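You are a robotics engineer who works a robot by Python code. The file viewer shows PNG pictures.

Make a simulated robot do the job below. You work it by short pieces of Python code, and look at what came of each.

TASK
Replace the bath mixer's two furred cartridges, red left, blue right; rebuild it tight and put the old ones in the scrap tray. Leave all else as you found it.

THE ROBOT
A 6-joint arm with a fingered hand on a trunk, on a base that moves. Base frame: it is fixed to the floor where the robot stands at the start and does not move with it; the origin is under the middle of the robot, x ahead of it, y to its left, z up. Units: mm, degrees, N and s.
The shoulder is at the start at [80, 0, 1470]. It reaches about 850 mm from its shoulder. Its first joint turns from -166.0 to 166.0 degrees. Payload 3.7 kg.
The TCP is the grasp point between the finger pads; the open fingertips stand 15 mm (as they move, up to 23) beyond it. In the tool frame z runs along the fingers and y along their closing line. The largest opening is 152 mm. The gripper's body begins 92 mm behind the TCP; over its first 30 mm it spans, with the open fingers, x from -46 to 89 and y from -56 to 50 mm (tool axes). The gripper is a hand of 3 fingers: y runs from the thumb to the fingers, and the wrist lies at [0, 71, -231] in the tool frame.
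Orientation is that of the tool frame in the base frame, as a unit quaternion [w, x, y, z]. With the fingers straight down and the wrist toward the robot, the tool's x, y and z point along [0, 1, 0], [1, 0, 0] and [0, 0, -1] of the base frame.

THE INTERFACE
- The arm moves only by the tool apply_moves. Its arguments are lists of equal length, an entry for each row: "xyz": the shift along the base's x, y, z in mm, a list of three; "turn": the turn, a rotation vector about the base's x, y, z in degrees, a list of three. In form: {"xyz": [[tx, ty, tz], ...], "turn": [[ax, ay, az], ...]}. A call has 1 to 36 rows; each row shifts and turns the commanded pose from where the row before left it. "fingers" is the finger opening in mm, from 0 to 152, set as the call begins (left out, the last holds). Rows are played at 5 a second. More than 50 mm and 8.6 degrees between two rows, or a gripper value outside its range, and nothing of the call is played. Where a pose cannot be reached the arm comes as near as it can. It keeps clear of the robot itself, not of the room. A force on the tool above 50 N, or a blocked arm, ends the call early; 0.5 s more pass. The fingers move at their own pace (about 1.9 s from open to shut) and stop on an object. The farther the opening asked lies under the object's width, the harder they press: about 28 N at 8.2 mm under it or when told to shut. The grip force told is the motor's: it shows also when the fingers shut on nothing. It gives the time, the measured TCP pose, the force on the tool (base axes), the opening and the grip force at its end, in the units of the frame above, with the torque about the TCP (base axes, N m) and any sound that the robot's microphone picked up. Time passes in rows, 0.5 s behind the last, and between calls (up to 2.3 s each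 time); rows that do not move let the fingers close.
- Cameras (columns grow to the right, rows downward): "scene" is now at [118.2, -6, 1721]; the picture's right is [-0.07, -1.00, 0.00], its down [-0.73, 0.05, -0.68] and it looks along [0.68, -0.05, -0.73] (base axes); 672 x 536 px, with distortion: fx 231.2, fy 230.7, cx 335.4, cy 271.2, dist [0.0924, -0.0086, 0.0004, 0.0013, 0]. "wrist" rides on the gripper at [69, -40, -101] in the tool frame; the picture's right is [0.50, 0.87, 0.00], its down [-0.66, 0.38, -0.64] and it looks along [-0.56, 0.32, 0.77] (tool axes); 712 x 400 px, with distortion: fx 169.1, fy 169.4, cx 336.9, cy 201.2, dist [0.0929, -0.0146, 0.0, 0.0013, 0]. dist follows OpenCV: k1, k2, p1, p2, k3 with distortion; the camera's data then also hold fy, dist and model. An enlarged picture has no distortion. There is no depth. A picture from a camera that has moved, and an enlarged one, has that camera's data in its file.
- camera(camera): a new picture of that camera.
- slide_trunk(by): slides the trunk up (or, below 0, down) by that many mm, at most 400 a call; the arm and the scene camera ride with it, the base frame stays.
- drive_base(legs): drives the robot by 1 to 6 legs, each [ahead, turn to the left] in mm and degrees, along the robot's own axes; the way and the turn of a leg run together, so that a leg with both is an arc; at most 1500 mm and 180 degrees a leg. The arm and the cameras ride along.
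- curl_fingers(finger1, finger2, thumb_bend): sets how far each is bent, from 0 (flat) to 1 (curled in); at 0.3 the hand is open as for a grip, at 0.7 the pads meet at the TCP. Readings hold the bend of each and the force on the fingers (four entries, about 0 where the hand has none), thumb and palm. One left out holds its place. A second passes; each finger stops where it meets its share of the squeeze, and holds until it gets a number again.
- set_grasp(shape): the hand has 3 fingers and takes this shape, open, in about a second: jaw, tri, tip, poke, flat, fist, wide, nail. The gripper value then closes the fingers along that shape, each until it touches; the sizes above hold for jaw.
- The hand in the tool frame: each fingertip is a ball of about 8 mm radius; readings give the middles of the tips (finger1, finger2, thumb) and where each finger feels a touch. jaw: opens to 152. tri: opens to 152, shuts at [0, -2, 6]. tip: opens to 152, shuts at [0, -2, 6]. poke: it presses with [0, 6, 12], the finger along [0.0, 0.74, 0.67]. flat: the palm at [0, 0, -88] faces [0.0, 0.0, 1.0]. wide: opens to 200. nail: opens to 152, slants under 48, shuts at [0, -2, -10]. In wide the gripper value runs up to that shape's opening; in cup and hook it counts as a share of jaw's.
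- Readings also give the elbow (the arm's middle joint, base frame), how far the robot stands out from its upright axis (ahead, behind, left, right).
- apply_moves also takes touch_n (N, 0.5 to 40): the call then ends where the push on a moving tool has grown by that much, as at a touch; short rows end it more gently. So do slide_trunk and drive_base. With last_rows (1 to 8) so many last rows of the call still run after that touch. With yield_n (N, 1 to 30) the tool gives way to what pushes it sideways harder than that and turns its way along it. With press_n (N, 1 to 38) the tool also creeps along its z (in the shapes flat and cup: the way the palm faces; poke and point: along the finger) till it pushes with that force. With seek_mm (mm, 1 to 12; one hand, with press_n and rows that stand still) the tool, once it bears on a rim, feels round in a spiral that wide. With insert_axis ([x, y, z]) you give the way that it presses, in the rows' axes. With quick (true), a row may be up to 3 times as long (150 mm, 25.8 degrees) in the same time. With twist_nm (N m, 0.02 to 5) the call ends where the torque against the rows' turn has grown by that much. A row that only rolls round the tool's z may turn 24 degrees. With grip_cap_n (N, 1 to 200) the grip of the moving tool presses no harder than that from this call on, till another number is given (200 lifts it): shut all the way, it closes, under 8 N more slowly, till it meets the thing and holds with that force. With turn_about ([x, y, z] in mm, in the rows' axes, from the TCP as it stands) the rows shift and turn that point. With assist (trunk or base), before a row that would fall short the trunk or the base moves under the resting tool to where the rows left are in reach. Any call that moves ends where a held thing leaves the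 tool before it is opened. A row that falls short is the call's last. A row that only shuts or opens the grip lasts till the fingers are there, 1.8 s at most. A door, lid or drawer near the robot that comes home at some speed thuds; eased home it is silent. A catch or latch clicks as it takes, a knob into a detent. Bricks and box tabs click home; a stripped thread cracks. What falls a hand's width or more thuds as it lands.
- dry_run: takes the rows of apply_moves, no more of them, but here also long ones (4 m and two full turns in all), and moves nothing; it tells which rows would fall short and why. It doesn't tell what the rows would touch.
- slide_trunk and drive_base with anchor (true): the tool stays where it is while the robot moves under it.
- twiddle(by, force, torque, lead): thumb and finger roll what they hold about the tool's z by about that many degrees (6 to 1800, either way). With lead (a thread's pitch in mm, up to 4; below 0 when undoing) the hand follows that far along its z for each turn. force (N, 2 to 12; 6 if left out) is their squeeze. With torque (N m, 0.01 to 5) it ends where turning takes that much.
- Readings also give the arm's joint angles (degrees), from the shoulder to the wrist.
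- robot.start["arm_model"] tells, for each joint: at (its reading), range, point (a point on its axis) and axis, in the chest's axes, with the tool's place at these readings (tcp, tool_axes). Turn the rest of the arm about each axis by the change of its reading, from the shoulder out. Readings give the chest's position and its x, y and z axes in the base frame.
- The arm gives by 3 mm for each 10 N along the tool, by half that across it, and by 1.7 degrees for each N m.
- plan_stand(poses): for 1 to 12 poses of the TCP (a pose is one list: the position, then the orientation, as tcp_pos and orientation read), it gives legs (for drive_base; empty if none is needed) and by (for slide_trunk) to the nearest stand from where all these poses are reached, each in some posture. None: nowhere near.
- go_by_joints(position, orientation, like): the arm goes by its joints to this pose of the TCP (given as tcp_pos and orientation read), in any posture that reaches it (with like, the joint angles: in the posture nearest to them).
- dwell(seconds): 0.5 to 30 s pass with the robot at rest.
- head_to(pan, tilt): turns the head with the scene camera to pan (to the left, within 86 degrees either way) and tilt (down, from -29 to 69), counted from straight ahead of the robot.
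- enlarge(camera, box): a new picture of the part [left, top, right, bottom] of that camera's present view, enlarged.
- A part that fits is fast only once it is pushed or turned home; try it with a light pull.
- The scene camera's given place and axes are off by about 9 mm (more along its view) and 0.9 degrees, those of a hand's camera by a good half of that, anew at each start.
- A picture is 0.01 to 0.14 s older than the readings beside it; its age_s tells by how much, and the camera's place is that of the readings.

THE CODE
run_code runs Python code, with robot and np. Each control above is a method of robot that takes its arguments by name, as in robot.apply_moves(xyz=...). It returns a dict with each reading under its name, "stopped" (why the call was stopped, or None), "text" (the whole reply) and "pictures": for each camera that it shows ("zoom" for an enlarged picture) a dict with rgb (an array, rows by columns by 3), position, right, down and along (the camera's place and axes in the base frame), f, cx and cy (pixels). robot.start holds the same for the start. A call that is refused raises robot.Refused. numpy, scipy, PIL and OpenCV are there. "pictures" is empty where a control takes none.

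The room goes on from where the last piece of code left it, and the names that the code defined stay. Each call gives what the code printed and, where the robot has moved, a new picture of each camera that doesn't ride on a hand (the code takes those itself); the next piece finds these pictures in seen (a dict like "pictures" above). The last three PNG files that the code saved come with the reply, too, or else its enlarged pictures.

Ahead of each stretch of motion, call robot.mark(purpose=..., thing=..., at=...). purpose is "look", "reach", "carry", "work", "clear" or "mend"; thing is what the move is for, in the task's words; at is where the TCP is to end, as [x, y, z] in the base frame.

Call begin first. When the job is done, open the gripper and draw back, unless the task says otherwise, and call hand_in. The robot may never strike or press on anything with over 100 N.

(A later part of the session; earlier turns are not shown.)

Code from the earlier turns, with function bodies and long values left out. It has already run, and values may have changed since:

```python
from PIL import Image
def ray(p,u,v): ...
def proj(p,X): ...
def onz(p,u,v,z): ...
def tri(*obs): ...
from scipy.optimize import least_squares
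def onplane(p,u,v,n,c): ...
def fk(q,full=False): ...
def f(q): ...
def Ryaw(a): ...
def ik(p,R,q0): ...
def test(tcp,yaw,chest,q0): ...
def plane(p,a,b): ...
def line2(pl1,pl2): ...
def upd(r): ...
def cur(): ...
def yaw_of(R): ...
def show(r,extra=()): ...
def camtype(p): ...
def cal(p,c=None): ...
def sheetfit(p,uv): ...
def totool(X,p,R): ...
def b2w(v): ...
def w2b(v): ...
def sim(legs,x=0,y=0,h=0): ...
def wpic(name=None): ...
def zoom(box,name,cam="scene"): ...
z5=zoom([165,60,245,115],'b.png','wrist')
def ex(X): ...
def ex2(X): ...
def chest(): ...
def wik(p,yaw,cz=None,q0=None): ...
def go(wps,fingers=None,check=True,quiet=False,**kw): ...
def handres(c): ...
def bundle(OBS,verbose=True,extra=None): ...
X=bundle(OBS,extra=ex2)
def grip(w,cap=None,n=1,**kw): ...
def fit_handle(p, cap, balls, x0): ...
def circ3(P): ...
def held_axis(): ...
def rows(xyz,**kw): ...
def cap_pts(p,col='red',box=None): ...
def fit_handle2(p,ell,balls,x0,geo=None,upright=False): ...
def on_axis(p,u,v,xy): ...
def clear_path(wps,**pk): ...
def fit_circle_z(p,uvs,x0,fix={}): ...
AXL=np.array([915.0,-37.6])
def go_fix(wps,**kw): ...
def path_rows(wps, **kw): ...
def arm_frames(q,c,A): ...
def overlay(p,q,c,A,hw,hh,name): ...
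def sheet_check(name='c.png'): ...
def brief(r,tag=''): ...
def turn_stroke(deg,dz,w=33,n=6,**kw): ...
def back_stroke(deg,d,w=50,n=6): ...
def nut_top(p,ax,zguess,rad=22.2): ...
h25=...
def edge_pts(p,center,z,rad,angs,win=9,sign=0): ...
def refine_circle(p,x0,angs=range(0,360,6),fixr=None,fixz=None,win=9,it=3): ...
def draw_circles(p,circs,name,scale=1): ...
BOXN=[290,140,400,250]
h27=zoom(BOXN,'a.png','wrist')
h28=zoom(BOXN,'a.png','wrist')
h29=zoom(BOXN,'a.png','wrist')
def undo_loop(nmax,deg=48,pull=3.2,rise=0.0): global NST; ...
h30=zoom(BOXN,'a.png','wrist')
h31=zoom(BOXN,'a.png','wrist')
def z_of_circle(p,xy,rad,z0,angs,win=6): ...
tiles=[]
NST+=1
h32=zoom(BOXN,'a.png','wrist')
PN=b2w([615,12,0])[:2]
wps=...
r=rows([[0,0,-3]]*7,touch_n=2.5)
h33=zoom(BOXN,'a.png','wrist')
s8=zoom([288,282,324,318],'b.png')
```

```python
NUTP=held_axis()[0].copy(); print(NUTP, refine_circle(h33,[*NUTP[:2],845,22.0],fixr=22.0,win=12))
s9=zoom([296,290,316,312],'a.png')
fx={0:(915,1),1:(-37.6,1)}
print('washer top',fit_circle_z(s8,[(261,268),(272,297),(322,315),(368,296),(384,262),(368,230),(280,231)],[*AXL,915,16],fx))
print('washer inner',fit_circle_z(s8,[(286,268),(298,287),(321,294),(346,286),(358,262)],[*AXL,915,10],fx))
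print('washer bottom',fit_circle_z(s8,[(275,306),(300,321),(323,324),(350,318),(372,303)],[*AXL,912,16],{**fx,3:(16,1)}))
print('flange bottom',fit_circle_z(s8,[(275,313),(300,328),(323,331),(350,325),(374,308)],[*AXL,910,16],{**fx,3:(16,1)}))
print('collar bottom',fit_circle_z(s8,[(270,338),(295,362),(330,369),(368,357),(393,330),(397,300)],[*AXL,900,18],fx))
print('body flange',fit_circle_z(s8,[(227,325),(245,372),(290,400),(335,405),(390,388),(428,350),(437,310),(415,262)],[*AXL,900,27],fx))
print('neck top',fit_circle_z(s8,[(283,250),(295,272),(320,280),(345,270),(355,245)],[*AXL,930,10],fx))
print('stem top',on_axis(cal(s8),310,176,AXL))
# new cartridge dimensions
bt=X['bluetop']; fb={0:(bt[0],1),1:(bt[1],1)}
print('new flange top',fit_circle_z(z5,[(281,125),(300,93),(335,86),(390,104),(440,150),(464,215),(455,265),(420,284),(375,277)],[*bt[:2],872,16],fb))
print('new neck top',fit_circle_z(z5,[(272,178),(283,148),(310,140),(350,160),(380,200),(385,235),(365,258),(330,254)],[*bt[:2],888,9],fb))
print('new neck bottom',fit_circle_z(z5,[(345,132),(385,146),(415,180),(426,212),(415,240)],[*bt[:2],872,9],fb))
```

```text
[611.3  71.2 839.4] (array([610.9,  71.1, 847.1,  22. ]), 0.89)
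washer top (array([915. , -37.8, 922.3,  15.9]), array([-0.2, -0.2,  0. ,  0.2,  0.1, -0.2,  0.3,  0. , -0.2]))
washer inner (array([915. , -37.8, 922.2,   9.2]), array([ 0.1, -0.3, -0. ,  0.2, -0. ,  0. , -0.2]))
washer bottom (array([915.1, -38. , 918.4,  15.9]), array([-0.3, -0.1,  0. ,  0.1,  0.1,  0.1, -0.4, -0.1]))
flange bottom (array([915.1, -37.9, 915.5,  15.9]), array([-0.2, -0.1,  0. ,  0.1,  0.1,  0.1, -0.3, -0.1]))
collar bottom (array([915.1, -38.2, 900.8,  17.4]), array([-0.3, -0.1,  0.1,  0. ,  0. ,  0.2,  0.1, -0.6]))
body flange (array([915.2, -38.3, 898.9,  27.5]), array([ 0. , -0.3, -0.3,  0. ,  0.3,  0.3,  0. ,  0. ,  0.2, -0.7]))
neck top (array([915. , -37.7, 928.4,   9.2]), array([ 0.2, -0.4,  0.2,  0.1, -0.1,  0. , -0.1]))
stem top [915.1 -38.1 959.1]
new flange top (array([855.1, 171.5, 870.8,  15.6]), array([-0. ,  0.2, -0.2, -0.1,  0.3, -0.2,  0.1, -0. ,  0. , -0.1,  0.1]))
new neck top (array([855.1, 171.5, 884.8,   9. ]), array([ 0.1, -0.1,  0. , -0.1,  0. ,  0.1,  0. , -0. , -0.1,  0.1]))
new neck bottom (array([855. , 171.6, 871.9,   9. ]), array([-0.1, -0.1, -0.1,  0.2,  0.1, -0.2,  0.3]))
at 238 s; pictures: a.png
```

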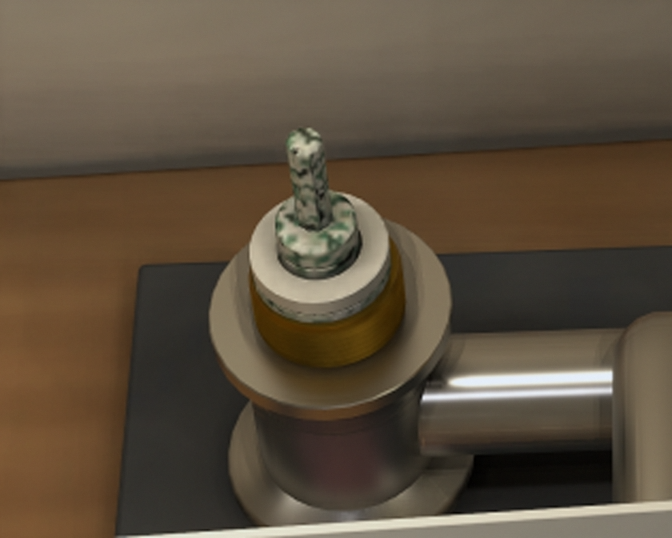

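```python
p0=cur()[0]
robot.mark(purpose="clear",thing="left nut",at=[p0[0],p0[1],930])
r=grip(54,n=1)
r=go([([p0[0],p0[1],880],195),([*b2w([680,12,0])[:2],945],192)])
robot.mark(purpose="reach",thing="left washer",at=[*AXL,930])
r=show(robot.set_grasp(shape='nail'))
wps=[([*b2w([830,-25,0])[:2],990],178),([*AXL,988],168),([*AXL,955],168)]
clear_path(wps)
r=go(wps,fingers=44)
h34=zoom(BOXN,'a.png','wrist')
W6=wpic('b.png')
```

```text
t 238.9 tcp [610.8  70.6 844.8] yaw -165.2 tilt 0.4 F [0.2, -0.5, 0.3] M [-0.03, 0.02, 0.01] w 53.4 g 0.0 stop None
   q [-40.7, 0.3, 0.0, 103.4, -20.5, -69.5, -147.5] chest [255.5, -170.6, 1390.4] tips [[31.8, 18.3, 5.6], [-30.1, 17.9, 5.8], [0.2, -35.1, 5.7]] ff [0.0, 0.0, 0.0, 0.0, 0.0, 0.0]
   > mean force: [0.15, -0.15, 0.31]
   > joints allow a turn about the tool's z of: [80.0, -20.0]
t 240.3 tcp [676.6  79.2 945.9] yaw -168.0 tilt 0.3 F [-0.1, -0.7, -0.1] M [0.03, 0.0, -0.01] w 53.5 g 0.0 stop None
   q [-34.8, 13.4, 0.0, 108.9, -17.7, -85.7, -156.6] chest [255.4, -170.7, 1390.4] tips [[31.8, 18.3, 5.6], [-30.1, 17.9, 5.8], [0.2, -35.1, 5.7]] ff [0.0, 0.0, 0.0, 0.0, 0.0, 0.0]
   > joints allow a turn about the tool's z of: [60.0, -10.0]
t 241.2 tcp [676.5  79.3 945.6] yaw -167.9 tilt 0.4 F [0.1, -0.4, 0.0] M [0.0, 0.01, -0.03] w 145.1 g 0.1 stop None
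   q [-34.9, 13.3, 0.0, 109.0, -17.7, -85.6, -156.5] chest [255.6, -170.5, 1390.4] tips [[72.4, 42.3, 7.0], [-72.1, 42.6, 6.4], [0.1, -84.9, 7.5]] ff [0.1, 0.0, 0.0, 0.0, 0.0, 0.0]
max ik err 0.0 min clearance 70.0 82.0 q end [ -10.2   44.9    0.    55.4  -19.1  -64.9 -150. ]
t 243.8 tcp [914.9 -36.7 954.4] yaw 168.1 tilt 0.4 F [0.2, 1.0, 0.1] M [-0.01, -0.01, 0.0] w 40.1 g 0.1 stop None
   q [-10.2, 44.9, 0.0, 55.6, -19.1, -65.3, -150.2] chest [255.5, -170.3, 1390.4] tips [[22.9, 13.1, -11.1], [-22.7, 13.6, -10.6], [-0.4, -31.6, -8.3]] ff [0.0, 0.0, 0.0, 0.1, 0.0, 0.1]
   > joints allow a turn about the tool's z of: [40.0, -10.0]
at 244 s; pictures: scene, a.png, b.png
```

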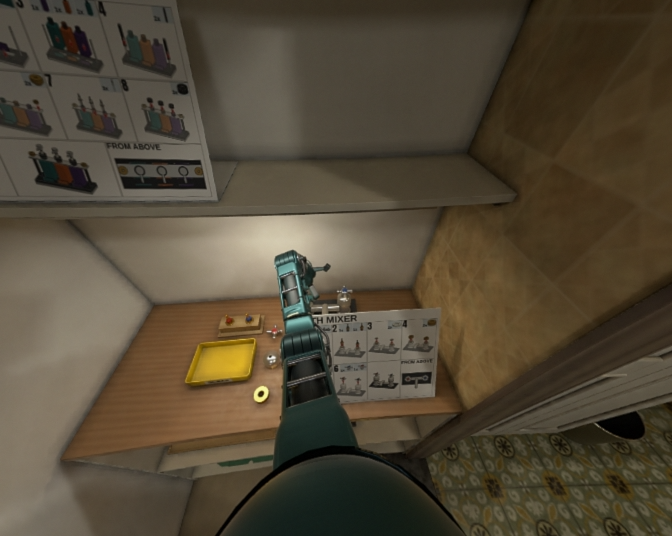

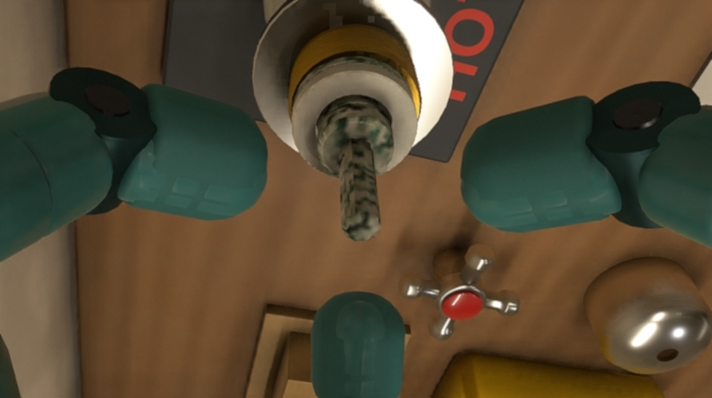

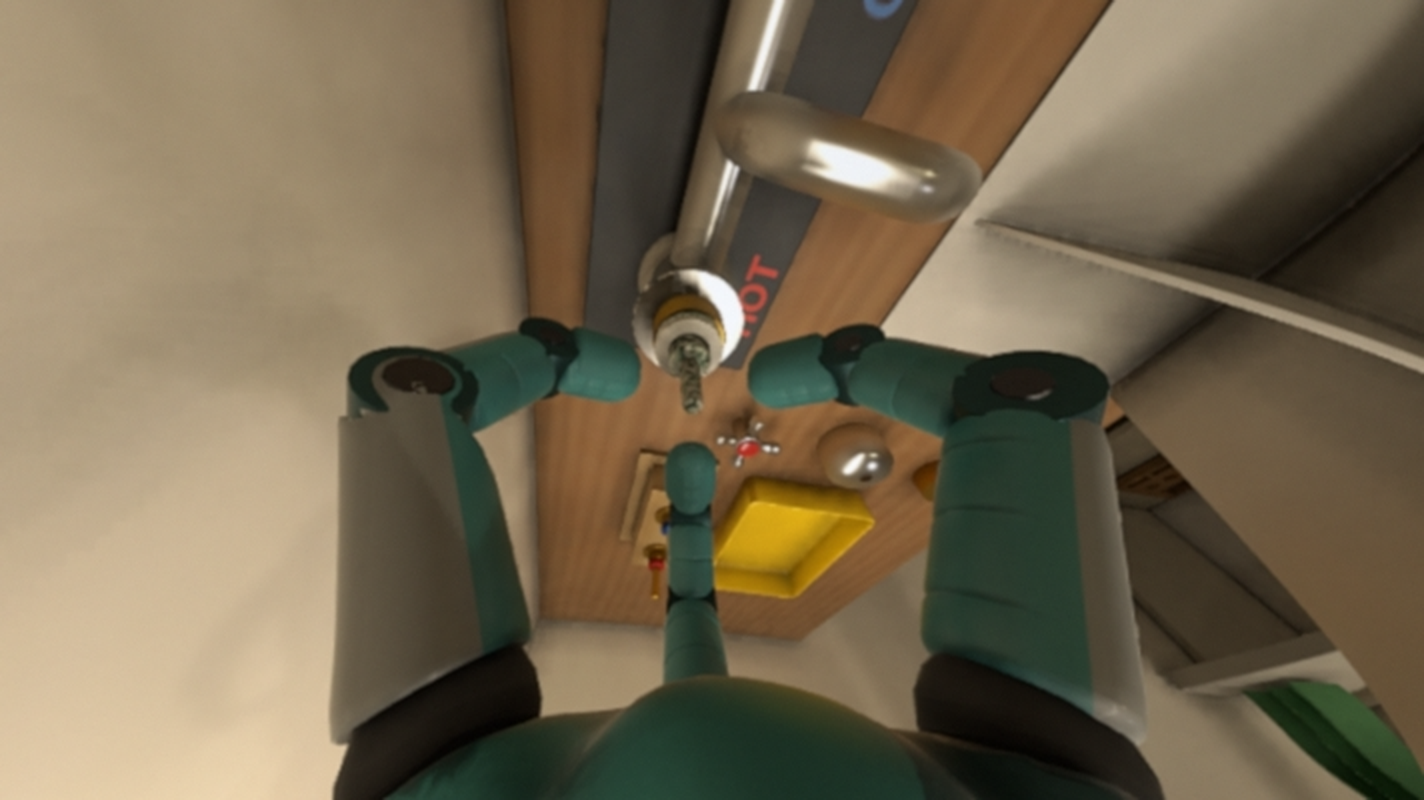

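```python
x,q=refine_circle(h34,[915,-37.6,922,15.8],fixr=15.8,win=8); print(x,q)
x2,q=refine_circle(h34,[915,-37.6,899,27.5],fixr=27.5,win=8); print(x2,q)
draw_circles(h34,[x,x2],'a.png')
p,R=cur(); c=cal(h34)
n1=R@np.array([-0.5,0.866,0])
print('f1 joint',totool(onplane(c,637,114,n1,p@n1-9),p,R),'end',[totool(onplane(c,u,v,n1,p@n1),p,R) for u,v in [(461,180),(475,135),(490,222)]])
n0=R[:,0]
print('th joint',totool(onplane(c,107,100,n0,p@n0+9),p,R),'end',[totool(onplane(c,u,v,n0,p@n0),p,R) for u,v in [(267,170),(250,125),(245,210)]])
print(held_axis())
for y in (150,156,168): print(y,wik([912,-36,915.5],y))
h35=zoom([300,165,400,215],'b.png','wrist')
```

```text
[916.5 -41.9 927.9  15.8] 0.36
[915.  -38.1 901.9  27.5] 0.77
f1 joint [ 49.2  18.  -19.5] end [array([19. , 11. , -5.7]), array([23.5, 13.5,  6.3]), array([ 21.5,  12.4, -19.9])]
th joint [  9.  -52.3 -16.8] end [array([ -0. , -21.4,  -2.4]), array([ -0. , -26.5,  10.2]), array([ -0. , -24.5, -16.8])]
(array([918.2, -37.3, 964.4]), array([-0.1, -3.3]), np.float64(28.259152904076174))
150 (array([ -12.3,   49.1,    0. ,   38.3,  -32.4,  -62. , -123.5]), np.float64(0.0), 59, 79)
156 (array([ -11.7,   47.2,    0. ,   42.2,  -29. ,  -60.4, -131.1]), np.float64(0.0), 55, 77)
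168 (array([ -10.4,   44.5,    0. ,   47.6,  -20.7,  -57.2, -146.6]), np.float64(0.0), 49, 76)
at 244 s; pictures: a.png, b.png
```

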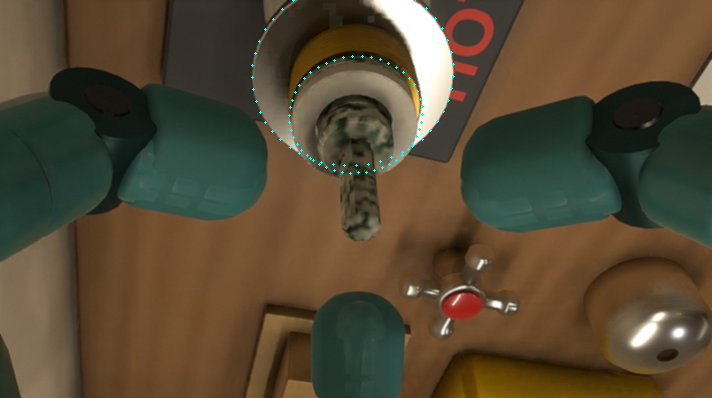

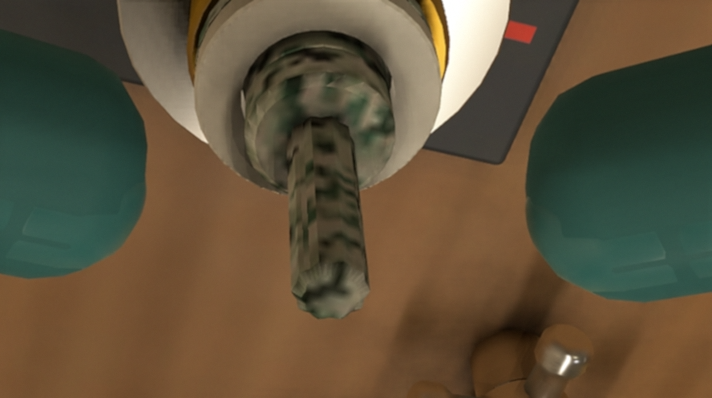

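```python
def tcp_for(center,yaw,off):
    R=Ryaw(yaw); return np.array(center,float)-(R@np.r_[off,0])[:2]
T=tcp_for(AXL,157,[0,-2.8]); print(T)
robot.mark(purpose="reach",thing="left washer",at=[*T,916.5])
r=go([([*T,930],158),([*T,916.5],157)],step=14)
h36=zoom([295,160,405,235],'a.png','wrist')
```

```text
[912.4 -36.5]
t 245.3 tcp [911.8 -36.6 916.7] yaw 156.7 tilt 0.5 F [0.4, -0.1, -0.4] M [-0.02, 0.02, -0.03] w 43.4 g 0.0 stop None
   q [-11.4, 46.6, 0.0, 43.9, -27.6, -61.0, -133.0] chest [255.6, -170.6, 1390.4] tips [[26.2, 15.2, -9.9], [-26.8, 15.4, -10.0], [0.2, -29.5, -9.8]] ff [0.1, 0.1, 0.0, 0.0, 0.0, 0.0]
   > joints allow a turn about the tool's z of: [20.0, -30.0]
at 245 s; pictures: scene, a.png
```

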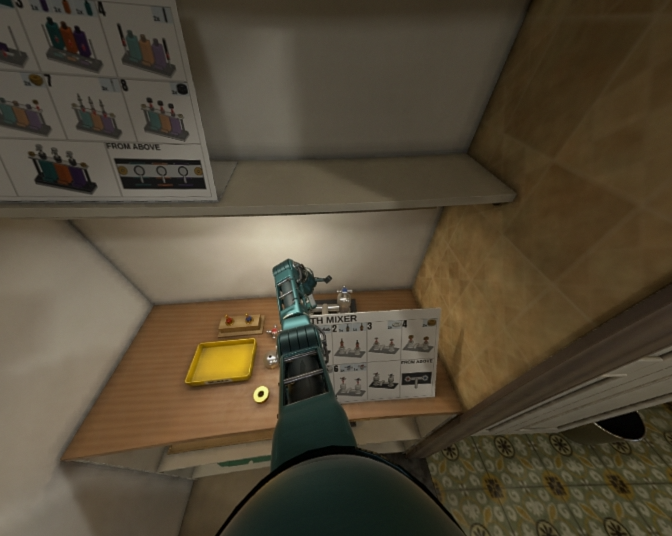

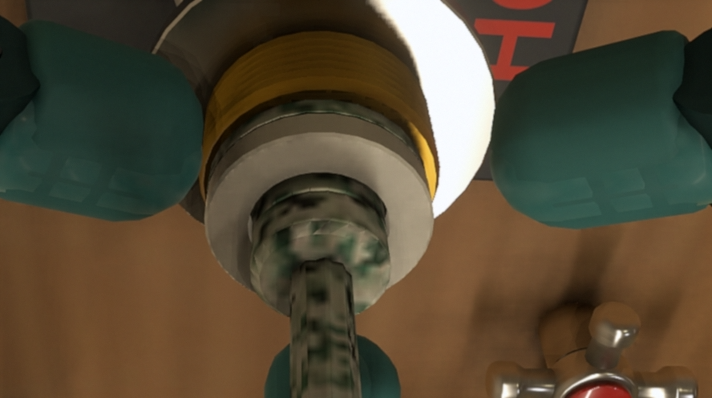

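```python
print(fit_circle_z(h36,[(205,208),(222,165),(265,140),(320,132),(380,143),(420,172),(433,208),(420,250),(222,255)],[*AXL,922,15.8],{3:(15.8,3)}))
print(held_axis())
ax=held_axis()[0]; d=np.r_[AXL-ax[:2],-0.3]; print(d)
r=rows([d/2,d/2],quiet=True)
r=grip(27,cap=5,n=3)
h37=zoom([295,160,405,235],'a.png','wrist')
```

```text
(array([913.9, -36.2, 920.1,  15.8]), array([ 0.2,  0.6, -0. , -0.6, -0.2,  0.2,  0.2, -0. , -0.5, -0. ]))
(array([911.3, -36. , 926.6]), array([-0.4,  0.7]), np.float64(30.239412477264064))
[ 3.7 -1.6 -0.3]
t 247.9 tcp [915.4 -37.9 917.4] yaw 156.9 tilt 0.5 F [0.0, 0.4, 2.7] M [0.03, -0.04, 0.03] w 27.5 g 1.8 stop None
   q [-11.1, 47.6, 0.0, 42.0, -27.7, -60.0, -132.8] chest [255.1, -170.6, 1390.4] tips [[18.5, 10.0, -10.7], [-18.4, 10.9, -11.3], [0.0, -22.0, -11.1]] ff [2.5, 2.5, 0.0, 0.0, 1.9, 0.0]
   > mean force: [-0.27, 0.15, 0.63]
   > touch: [[11.4, 7.6, -6.9], [-13.8, 7.0, -6.8], [0.5, -15.8, -6.9]]
   > joints allow a turn about the tool's z of: [20.0, -30.0]
at 248 s; pictures: scene, a.png
```

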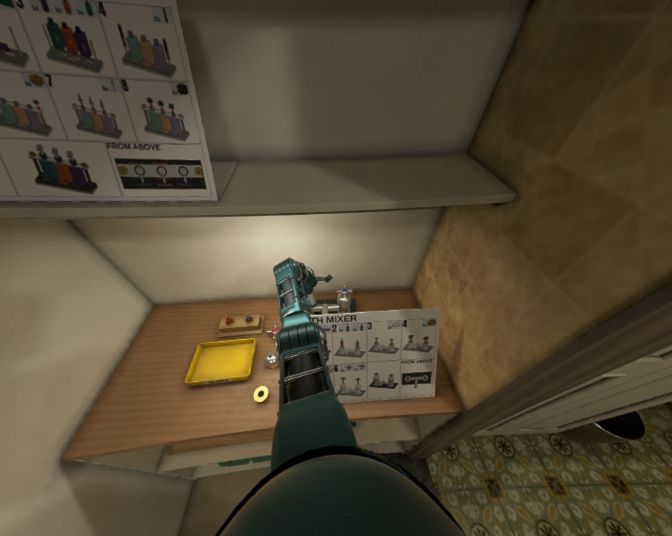

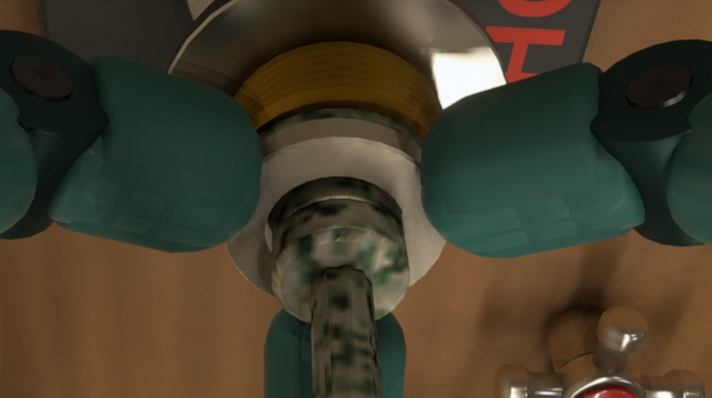

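```python
r=rows([[0,0,0],[0,0,-1.8],[0,0,-1.8]],fingers=35)
r=grip(26,cap=5,n=3)
h38=zoom([295,160,405,235],'a.png','wrist')
```

```text
t 249.6 tcp [915.  -39.  913.1] yaw 156.9 tilt 0.5 F [-0.2, -1.1, -0.6] M [0.01, 0.0, 0.03] w 34.7 g 0.1 stop None
   q [-11.1, 47.7, 0.0, 40.7, -28.0, -58.9, -132.2] chest [255.5, -170.6, 1390.4] tips [[21.9, 12.4, -9.8], [-22.0, 13.2, -10.5], [-0.2, -25.3, -10.2]] ff [0.0, 0.0, 0.0, 0.1, 0.0, 0.0]
   > joints allow a turn about the tool's z of: [20.0, -30.0]
t 250.8 tcp [915.  -38.9 913.2] yaw 156.9 tilt 0.5 F [0.0, 0.2, -0.2] M [0.02, 0.0, 0.0] w 30.1 g 3.5 stop None
   q [-11.1, 47.7, 0.0, 40.7, -28.0, -59.0, -132.2] chest [255.6, -170.5, 1390.4] tips [[19.1, 10.4, -11.1], [-19.8, 10.6, -10.7], [0.9, -22.6, -11.3]] ff [1.9, 2.6, 0.0, 0.0, 1.6, 0.0]
   > mean force: [-0.07, 0.19, 0.01]
   > touch: [[12.5, 8.8, -5.9], [-15.2, 8.5, -4.8], [0.2, -15.8, -6.5]]
   > joints allow a turn about the tool's z of: [20.0, -30.0]
at 251 s; pictures: scene, a.png
```

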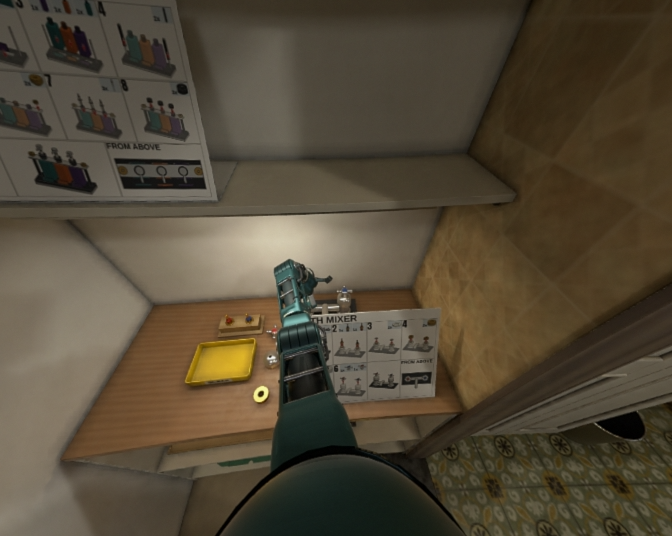

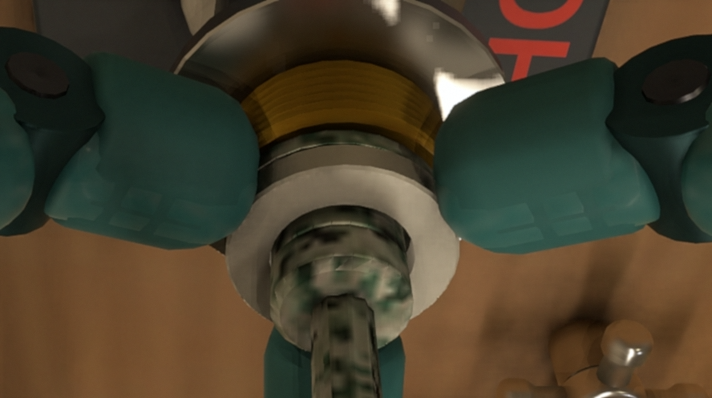

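```python
robot.mark(purpose="work",thing="left washer (lift it off)",at=[*AXL,975])
r=rows([[0,0,2],[0,0,2.5],[0,0,2.5]])
h39=zoom([295,150,405,235],'a.png','wrist')
```

```text
t 251.8 tcp [915.8 -38.  921.5] yaw 156.9 tilt 0.5 F [0.4, 0.1, -0.5] M [-0.02, -0.03, 0.02] w 28.8 g 3.1 stop None
   q [-11.1, 47.4, 0.0, 43.1, -27.5, -60.9, -133.3] chest [255.6, -170.5, 1390.4] tips [[19.1, 10.4, -11.1], [-18.9, 10.5, -10.5], [0.7, -22.0, -10.2]] ff [1.4, 1.8, 0.0, 0.0, 1.1, 0.0]
   > touch: [[12.5, 8.4, -10.5], [-11.9, 6.3, -9.9], [1.2, -15.3, -10.1]]
   > joints allow a turn about the tool's z of: [20.0, -30.0]
at 252 s; pictures: scene, a.png
```

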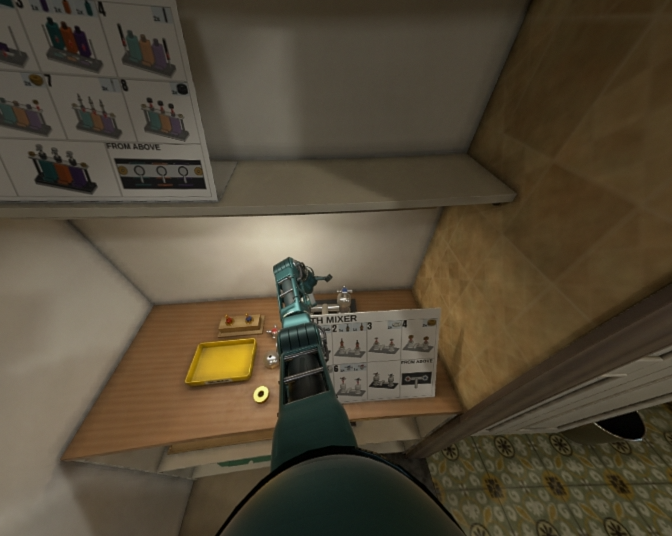

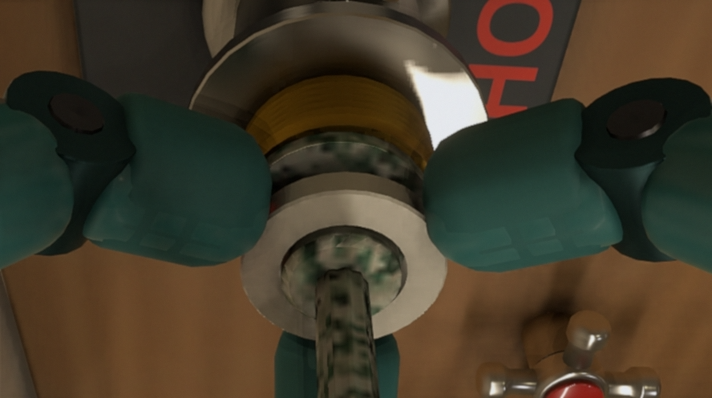

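```python
PW=b2w([570,105,0])[:2]
p0=cur()[0]
robot.mark(purpose="carry",thing="left washer (park it on the bench)",at=[*PW,827])
r=go([([p0[0],p0[1],940],157),([p0[0],p0[1],972],157)],step=16)
h40=zoom([290,110,410,235],'a.png','wrist')
wps=[([*b2w([850,-35,0])[:2],985],170),([*b2w([720,30,0])[:2],950],188),([*PW,885],205),([*PW,840],205)]
clear_path(wps)
r=go(wps,step=38)
r=rows([[0,0,-3]]*7,touch_n=2)
h41=zoom([295,150,405,235],'b.png','wrist')
```

```text
t 253.3 tcp [916.  -37.8 971.7] yaw 156.8 tilt 0.4 F [0.4, 0.4, 0.1] M [-0.02, 0.02, 0.01] w 28.3 g 3.0 stop None
   q [-11.4, 46.7, 0.0, 55.4, -26.0, -70.9, -138.6] chest [255.6, -170.5, 1390.4] tips [[19.1, 10.2, -9.7], [-18.9, 10.5, -10.5], [0.7, -22.0, -10.2]] ff [1.4, 1.7, 0.0, 0.0, 1.2, 0.1]
   > touch: [[12.2, 7.9, -10.2], [-12.5, 6.4, -9.6], [0.8, -15.2, -9.7]]
   > joints allow a turn about the tool's z of: [40.0, -20.0]
max ik err 0.0 min clearance 82.0 88.0 q end [ -56.7    6.     0.    95.1  -24.4  -69.1 -140.9]
t 256.8 tcp [556.  160.3 839.6] yaw -154.8 tilt 0.0 F [0.5, 0.3, -0.2] M [-0.03, 0.0, -0.01] w 28.3 g 3.0 stop None
   q [-56.9, 5.8, 0.0, 95.2, -24.4, -69.1, -141.0] chest [255.4, -170.6, 1390.4] tips [[19.2, 11.2, -10.7], [-19.4, 11.6, -11.0], [0.1, -21.6, -11.3]] ff [1.8, 1.8, 0.1, 0.0, 1.4, 0.0]
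   > touch: [[12.0, 8.3, -11.0], [-14.4, 7.1, -11.2], [1.3, -14.6, -10.0]]
   > joints allow a turn about the tool's z of: [80.0, -20.0]
t 258.5 tcp [557.1 161.  826.3] yaw -154.8 tilt 0.1 F [-0.8, 0.5, -0.5] M [0.0, -0.02, -0.02] w 29.2 g 3.9 stop stopped in row 6: the force on the tool changed by as much as was asked; the commanded pose now lies on the row's line, as far along as the tool got
   q [-56.7, 5.6, 0.0, 92.9, -24.8, -66.7, -140.0] chest [255.5, -170.5, 1390.3] tips [[19.2, 11.2, -10.7], [-19.4, 11.6, -11.0], [0.1, -21.6, -11.3]] ff [1.9, 2.0, 0.0, 0.1, 2.2, 0.1]
   > touch: [[11.5, 7.5, -11.0], [-13.6, 7.1, -10.7], [-0.2, -16.3, -10.0]]
   > joints allow a turn about the tool's z of: [90.0, -20.0]
   > stopped in row 6: the force on the tool changed by as much as was asked; the commanded pose now lies on the row's line, as far along as the tool got
at 258 s; pictures: scene, a.png, b.png
```

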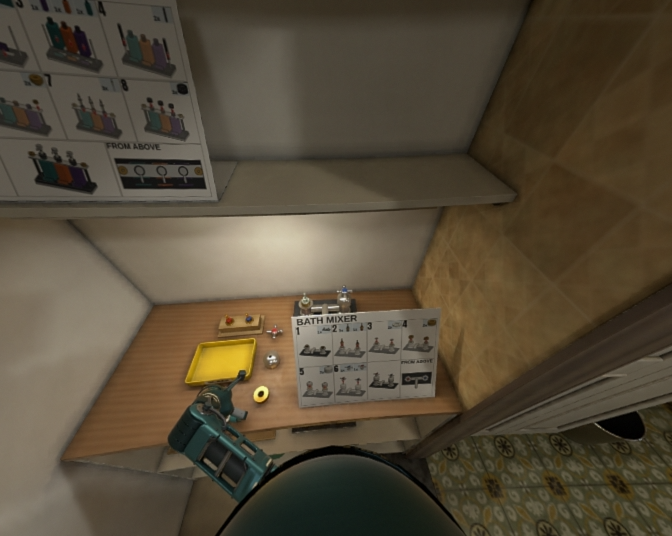

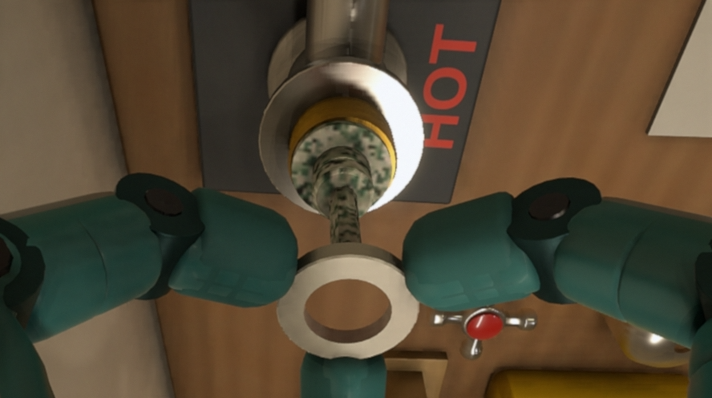

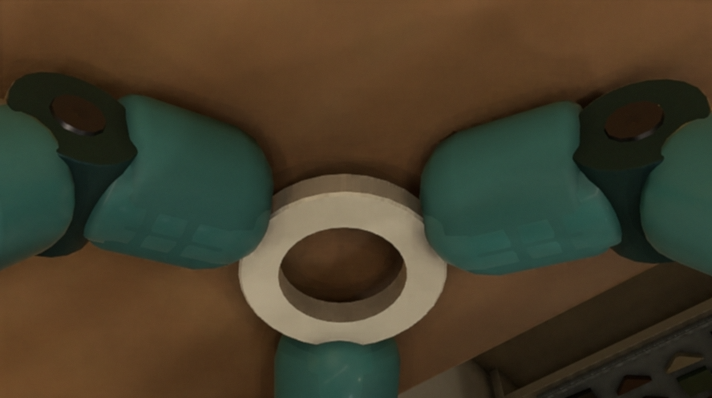

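```python
p0=cur()[0]; WASHP=held_axis()[0].copy()
robot.mark(purpose="clear",thing="left washer",at=[p0[0],p0[1],880])
r=rows([[0,0,0],[0,0,1],[0,0,6],[0,0,12]],fingers=40)
h42=zoom([295,130,405,225],'a.png','wrist')
x,q=refine_circle(h42,[*WASHP[:2],833,15.8],fixr=15.8,win=10); print(x,q); WASH_L=x
robot.mark(purpose="reach",thing="old red cartridge",at=[*AXL,917])
wps=[([*b2w([600,95,0])[:2],905],202),([*b2w([720,30,0])[:2],955],188),([*b2w([850,-35,0])[:2],982],170),([*AXL,975],158),([*AXL,940],157)]
clear_path(wps)
r=go(wps,fingers=34)
h43=zoom([295,130,405,225],'b.png','wrist')
```

```text
t 260.6 tcp [555.5 159.3 845.5] yaw -154.8 tilt 0.1 F [-0.2, 0.7, 0.1] M [-0.03, -0.01, -0.01] w 39.0 g 0.0 stop None
   q [-56.6, 5.6, 0.0, 96.9, -24.1, -70.2, -141.8] chest [255.4, -170.7, 1390.4] tips [[24.5, 13.5, -9.9], [-24.1, 14.2, -10.3], [0.2, -28.2, -10.5]] ff [0.0, 0.0, 0.0, 0.0, 0.0, 0.0]
   > joints allow a turn about the tool's z of: [80.0, -20.0]
[555.9 161.4 832.8  15.8] 0.98
max ik err 0.0 min clearance 67.0 81.0 q end [ -11.4   47.     0.    47.9  -27.   -64.7 -135.3]
t 264.1 tcp [913.9 -37.7 940. ] yaw 157.0 tilt 0.1 F [-0.5, 0.3, 0.8] M [-0.03, 0.0, -0.02] w 34.1 g 0.2 stop None
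   q [-11.4, 46.6, 0.0, 48.9, -26.9, -65.1, -135.6] chest [255.5, -170.7, 1390.4] tips [[23.1, 12.3, -10.1], [-22.2, 13.2, -9.5], [0.4, -24.9, -10.0]] ff [0.0, 0.0, 0.1, 0.0, 0.1, 0.0]
   > joints allow a turn about the tool's z of: [30.0, -30.0]
at 264 s; pictures: scene, a.png, b.png
```

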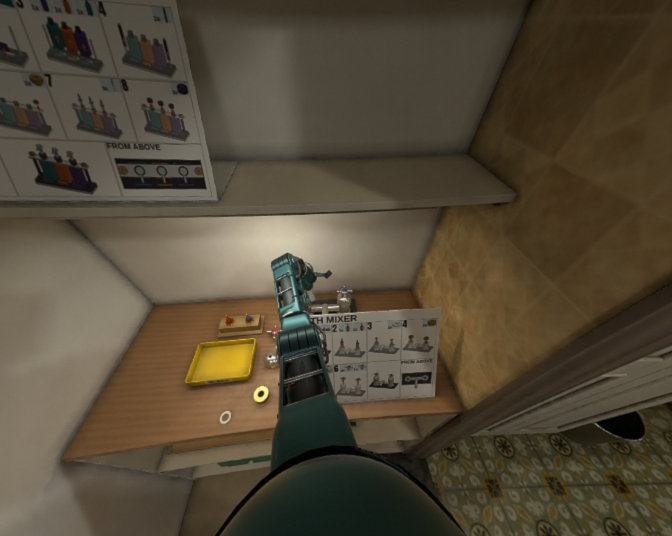

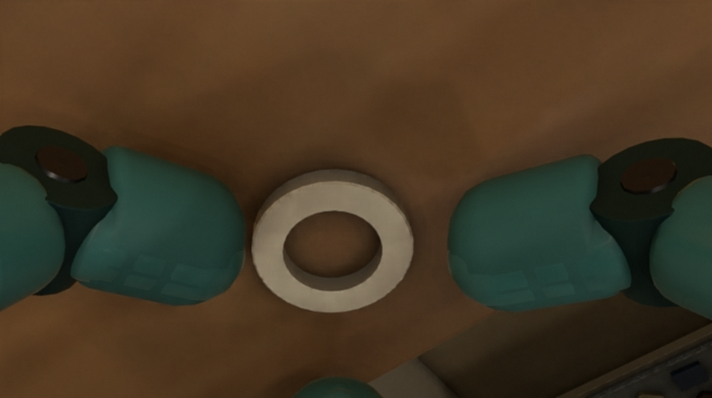

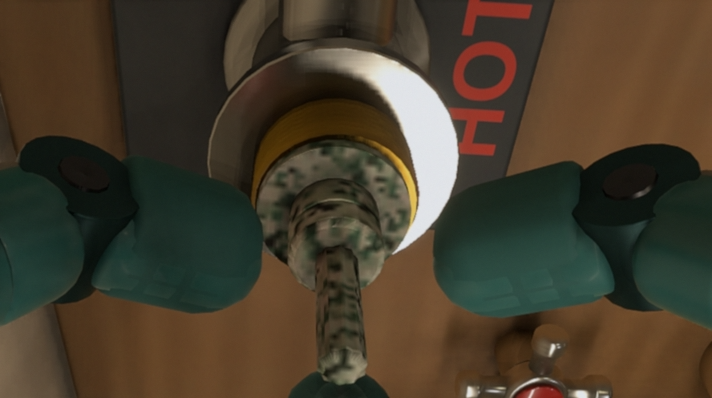

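```python
r=go([([*AXL,927],157),([*AXL,917.5],157)],step=12)
r=grip(10,cap=20,n=3)
print(held_axis())
h44=zoom([295,150,405,245],'a.png','wrist')
```

```text
t 265.2 tcp [917.1 -37.6 916.9] yaw 157.0 tilt 0.1 F [0.5, 0.6, 0.1] M [0.02, 0.01, 0.01] w 34.1 g 0.0 stop None
   q [-11.5, 47.8, 0.0, 41.3, -28.5, -59.5, -132.2] chest [255.6, -170.5, 1390.4] tips [[23.1, 12.3, -10.1], [-22.2, 13.2, -9.5], [0.4, -24.9, -10.0]] ff [0.0, 0.0, 0.1, 0.0, 0.1, 0.1]
   > joints allow a turn about the tool's z of: [20.0, -30.0]
t 266.4 tcp [916.9 -38.  916.5] yaw 157.0 tilt 0.1 F [0.5, -1.2, -0.3] M [0.02, -0.01, -0.03] w 24.6 g 19.7 stop None
   q [-11.4, 47.7, 0.0, 41.3, -28.5, -59.4, -132.2] chest [255.6, -170.8, 1390.4] tips [[18.3, 10.8, -10.1], [-18.3, 10.0, -9.6], [-0.1, -20.1, -9.7]] ff [15.8, 15.0, 0.0, 0.1, 14.4, 0.1]
   > mean force: [-0.03, -0.45, 0.39]
   > touch: [[14.2, 9.3, -2.6], [-13.2, 7.6, -3.8], [-1.2, -15.4, -3.3]]
   > joints allow a turn about the tool's z of: [20.0, -30.0]
(array([916.2, -37.9, 926.3]), array([0.2, 0.6]), np.float64(20.744125642452254))
at 266 s; pictures: scene, a.png
```

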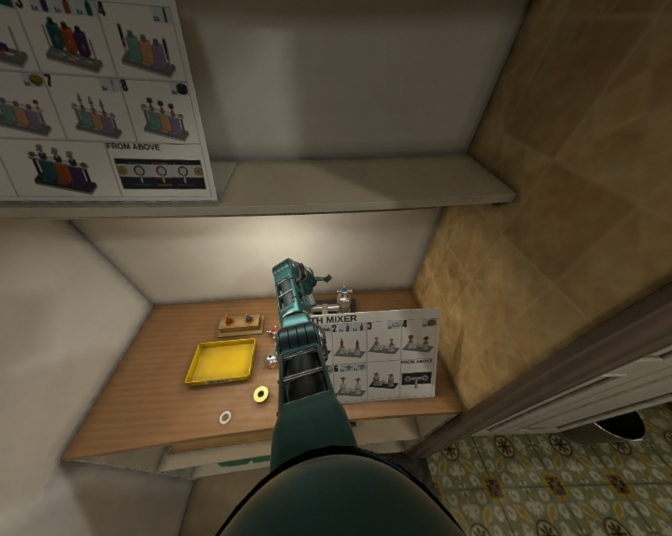

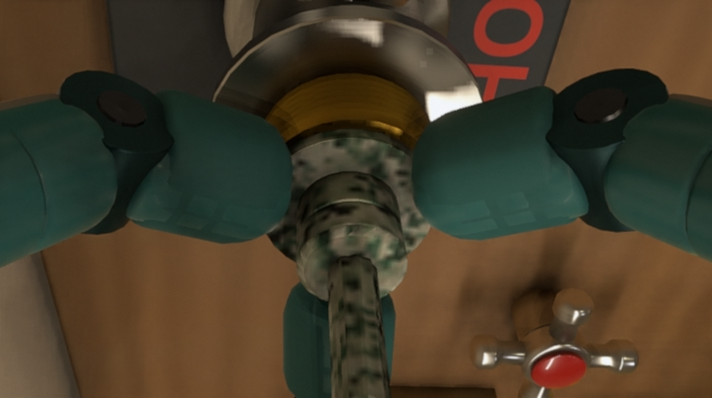

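```python
robot.mark(purpose="work",thing="old red cartridge (pull it out)",at=[*AXL,975])
r=rows([[-0.4,0,2],[-0.4,0,3],[-0.4,0,4],[0,0,5]],touch_n=25)
h45=zoom([295,140,405,245],'a.png','wrist')
```

```text
t 267.6 tcp [916.9 -37.4 931.3] yaw 157.0 tilt 0.3 F [0.2, -2.3, -1.4] M [-0.04, 0.01, -0.03] w 24.6 g 19.9 stop None
   q [-11.5, 47.2, 0.0, 45.6, -27.7, -62.7, -134.1] chest [256.8, -170.4, 1389.1] tips [[19.3, 11.0, -9.8], [-18.3, 10.0, -9.6], [-0.1, -20.1, -9.7]] ff [16.4, 14.2, 0.0, 0.1, 14.5, 0.0]
   > touch: [[14.7, 8.8, -2.8], [-14.4, 6.6, -2.9], [-0.8, -14.3, -3.2]]
   > joints allow a turn about the tool's z of: [20.0, -30.0]
at 268 s; pictures: scene, a.png
```

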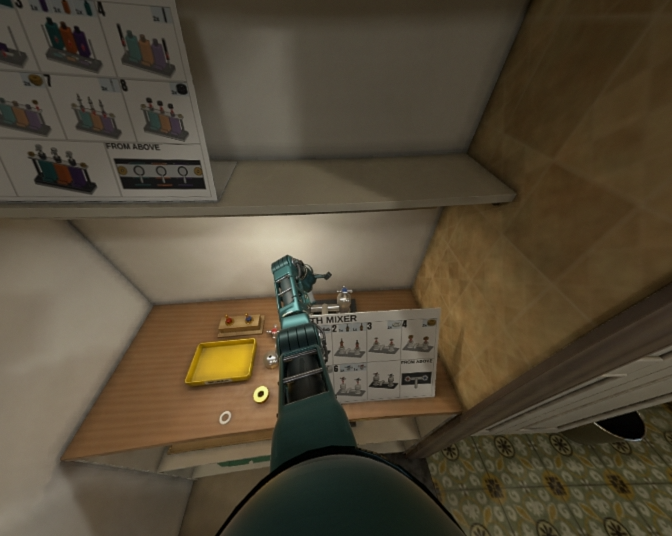

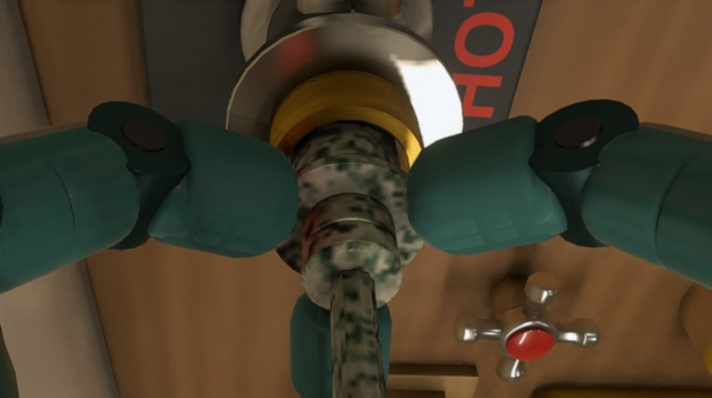

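```python
r=go([([*AXL,950],157),([*AXL,985],157)],step=16)
h46=zoom([295,110,405,215],'a.png','wrist')
PT=b2w([728,115,0])[:2]
for cz in (1250,1260,1270):
    print(cz,wik([*X['redtop'][:2],868],203,cz),wik([*PT,870],203,cz))
```

```text
t 269.0 tcp [914.2 -37.2 986.5] yaw 157.0 tilt 0.4 F [0.3, 0.3, -1.7] M [-0.02, -0.03, 0.01] w 24.5 g 19.9 stop None
   q [-11.3, 47.2, 0.0, 57.8, -24.8, -73.9, -140.1] chest [255.9, -168.5, 1390.7] tips [[18.2, 10.9, -9.5], [-18.3, 10.0, -9.6], [-0.1, -20.1, -9.7]] ff [15.6, 14.9, 0.0, 0.0, 14.9, 0.1]
   > touch: [[14.5, 9.5, -2.6], [-14.6, 6.4, -3.5], [-0.7, -14.6, -3.3]]
   > joints allow a turn about the tool's z of: [40.0, -20.0]
1250 (array([ -34.8,   64. ,    0. ,   26.5,  -13.7,  -52.5, -158.4]), np.float64(0.0), 158, 157) (array([ -40.5,   32.4,    0. ,   92.3,  -14.4,  -87.1, -161.5]), np.float64(0.0), 198, 224)
1260 (array([ -34.8,   65.5,    0. ,   20.9,  -14.5,  -48.6, -157.2]), np.float64(0.0), 159, 158) (array([ -40.5,   31.6,    0. ,   91.3,  -14.4,  -85.4, -161. ]), np.float64(0.0), 197, 223)
1270 (array([ -34.8,   67.7,    0. ,   13.5,  -15.8,  -43.4, -155.2]), np.float64(1.0), 161, 161) (array([ -40.5,   30.9,    0. ,   90.3,  -14.5,  -83.6, -160.6]), np.float64(0.0), 197, 222)
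at 269 s; pictures: scene, a.png
```

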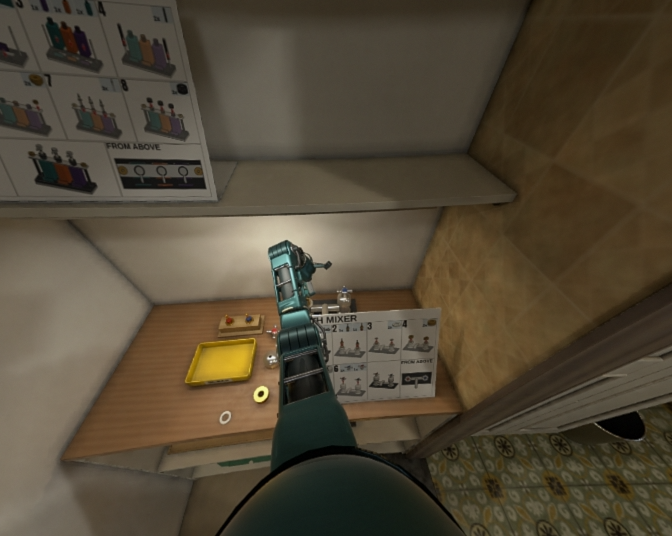

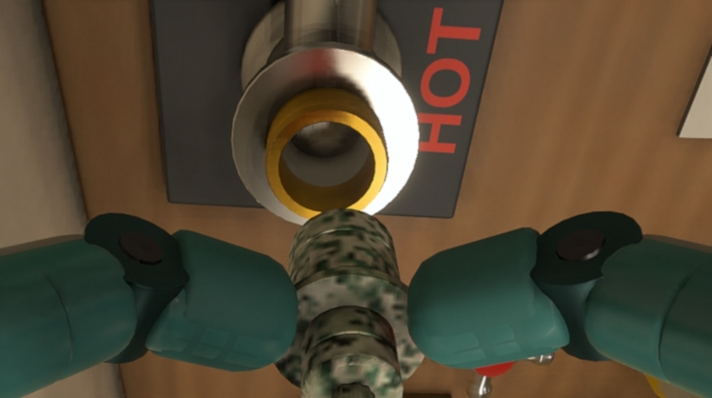

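```python
print('bore',fit_circle_z(h46,[(279,163),(292,132),(325,120),(360,133),(375,165),(362,200),(295,203)],[*AXL,916,13.5],{0:(915,1),1:(-37.6,1)}))
print('collar',fit_circle_z(h46,[(265,165),(280,125),(325,108),(370,125),(388,165),(378,202),(280,205)],[*AXL,916,17.5],{0:(915,1),1:(-37.6,1)}))
p,R=cur(); print('cart bottom',fit_circle_z(h46,[(292,255),(303,224),(340,208),(378,222),(392,252)],[*p[:2],955,12.5],{0:(p[0],1),1:(p[1],1)}))
PT=b2w([728,170,0])[:2]
robot.mark(purpose="carry",thing="old red cartridge (to the scrap tray)",at=[*PT,865])
wps=[([*b2w([840,0,0])[:2],1015],178),([*PT,1025],203)]
clear_path(wps)
r=go(wps)
r=show(robot.slide_trunk(by=-147))
r=rows([[0,0,-3]]*9,touch_n=2.5)
h47=zoom([270,110,430,260],'a.png','wrist')
s10=zoom([288,250,328,290],'b.png')
```

```text
bore (array([914.5, -37.7, 915. ,  13.7]), array([-0.6,  0.4,  0.1, -0.1, -0.2,  0.4, -0.1, -0.5, -0.1]))
collar (array([914.5, -37.7, 915.6,  17.3]), array([-0.4,  0.5, -0. , -0.2, -0.2,  0.7, -0.4, -0.5, -0.1]))
cart bottom (array([912.7, -37.6, 957.7,  11.5]), array([-0.7, -0.2,  0.1,  0.2,  0.6, -1.5, -0.4]))
max ik err 0.0 min clearance 88.0 91.0 q end [ -45.5   39.3    0.    82.2  -17.5  -85.1 -156.6]
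t 271.8 tcp [ 705.7  242.  1023.4] yaw -156.8 tilt 0.4 F [0.7, -0.4, -1.0] M [0.04, 0.01, 0.01] w 24.2 g 20.2 stop None
   q [-45.8, 39.4, 0.0, 81.9, -17.3, -85.2, -156.3] chest [256.0, -168.4, 1390.7] tips [[18.2, 10.9, -9.5], [-18.3, 10.0, -9.6], [-0.1, -20.1, -9.7]] ff [15.3, 14.6, 0.0, 0.1, 12.3, 0.0]
   > touch: [[13.9, 7.8, -2.9], [-13.7, 7.2, -2.8], [-0.7, -15.5, -2.4]]
   > joints allow a turn about the tool's z of: [100.0, -10.0]
t 274.1 tcp [707.9 241.4 877.4] yaw -156.8 tilt 0.5 F [-0.6, -0.2, -2.1] M [-0.02, -0.02, -0.02] w 24.2 g 20.0 stop None
   q [-45.7, 39.4, 0.0, 82.1, -17.3, -85.3, -156.4] chest [256.4, -170.5, 1243.2] tips [[18.2, 10.9, -9.5], [-18.3, 10.0, -9.6], [-0.1, -20.1, -9.7]] ff [15.2, 14.6, 0.0, 0.0, 12.5, 0.1]
   > touch: [[12.7, 7.7, -3.4], [-14.1, 6.6, -3.3], [-1.5, -15.3, -3.4]]
t 275.8 tcp [705.4 240.3 863.1] yaw -156.8 tilt 0.5 F [0.4, -0.1, 0.2] M [0.0, 0.0, -0.01] w 24.5 g 20.0 stop stopped in row 6: the force on the tool changed by as much as was asked; the commanded pose now lies on the row's line, as far along as the tool got
   q [-45.7, 38.5, 0.0, 80.7, -17.3, -83.2, -155.7] chest [256.5, -170.4, 1243.2] tips [[18.2, 10.9, -9.5], [-18.3, 10.0, -9.6], [-0.1, -20.1, -9.7]] ff [16.1, 15.4, 0.0, 0.0, 12.8, 0.0]
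   > touch: [[13.3, 8.2, -3.9], [-14.3, 6.8, -3.8], [-0.8, -15.1, -2.7]]
   > joints allow a turn about the tool's z of: [90.0, -10.0]
   > stopped in row 6: the force on the tool changed by as much as was asked; the commanded pose now lies on the row's line, as far along as the tool got
at 276 s; pictures: scene, a.png, b.png
```

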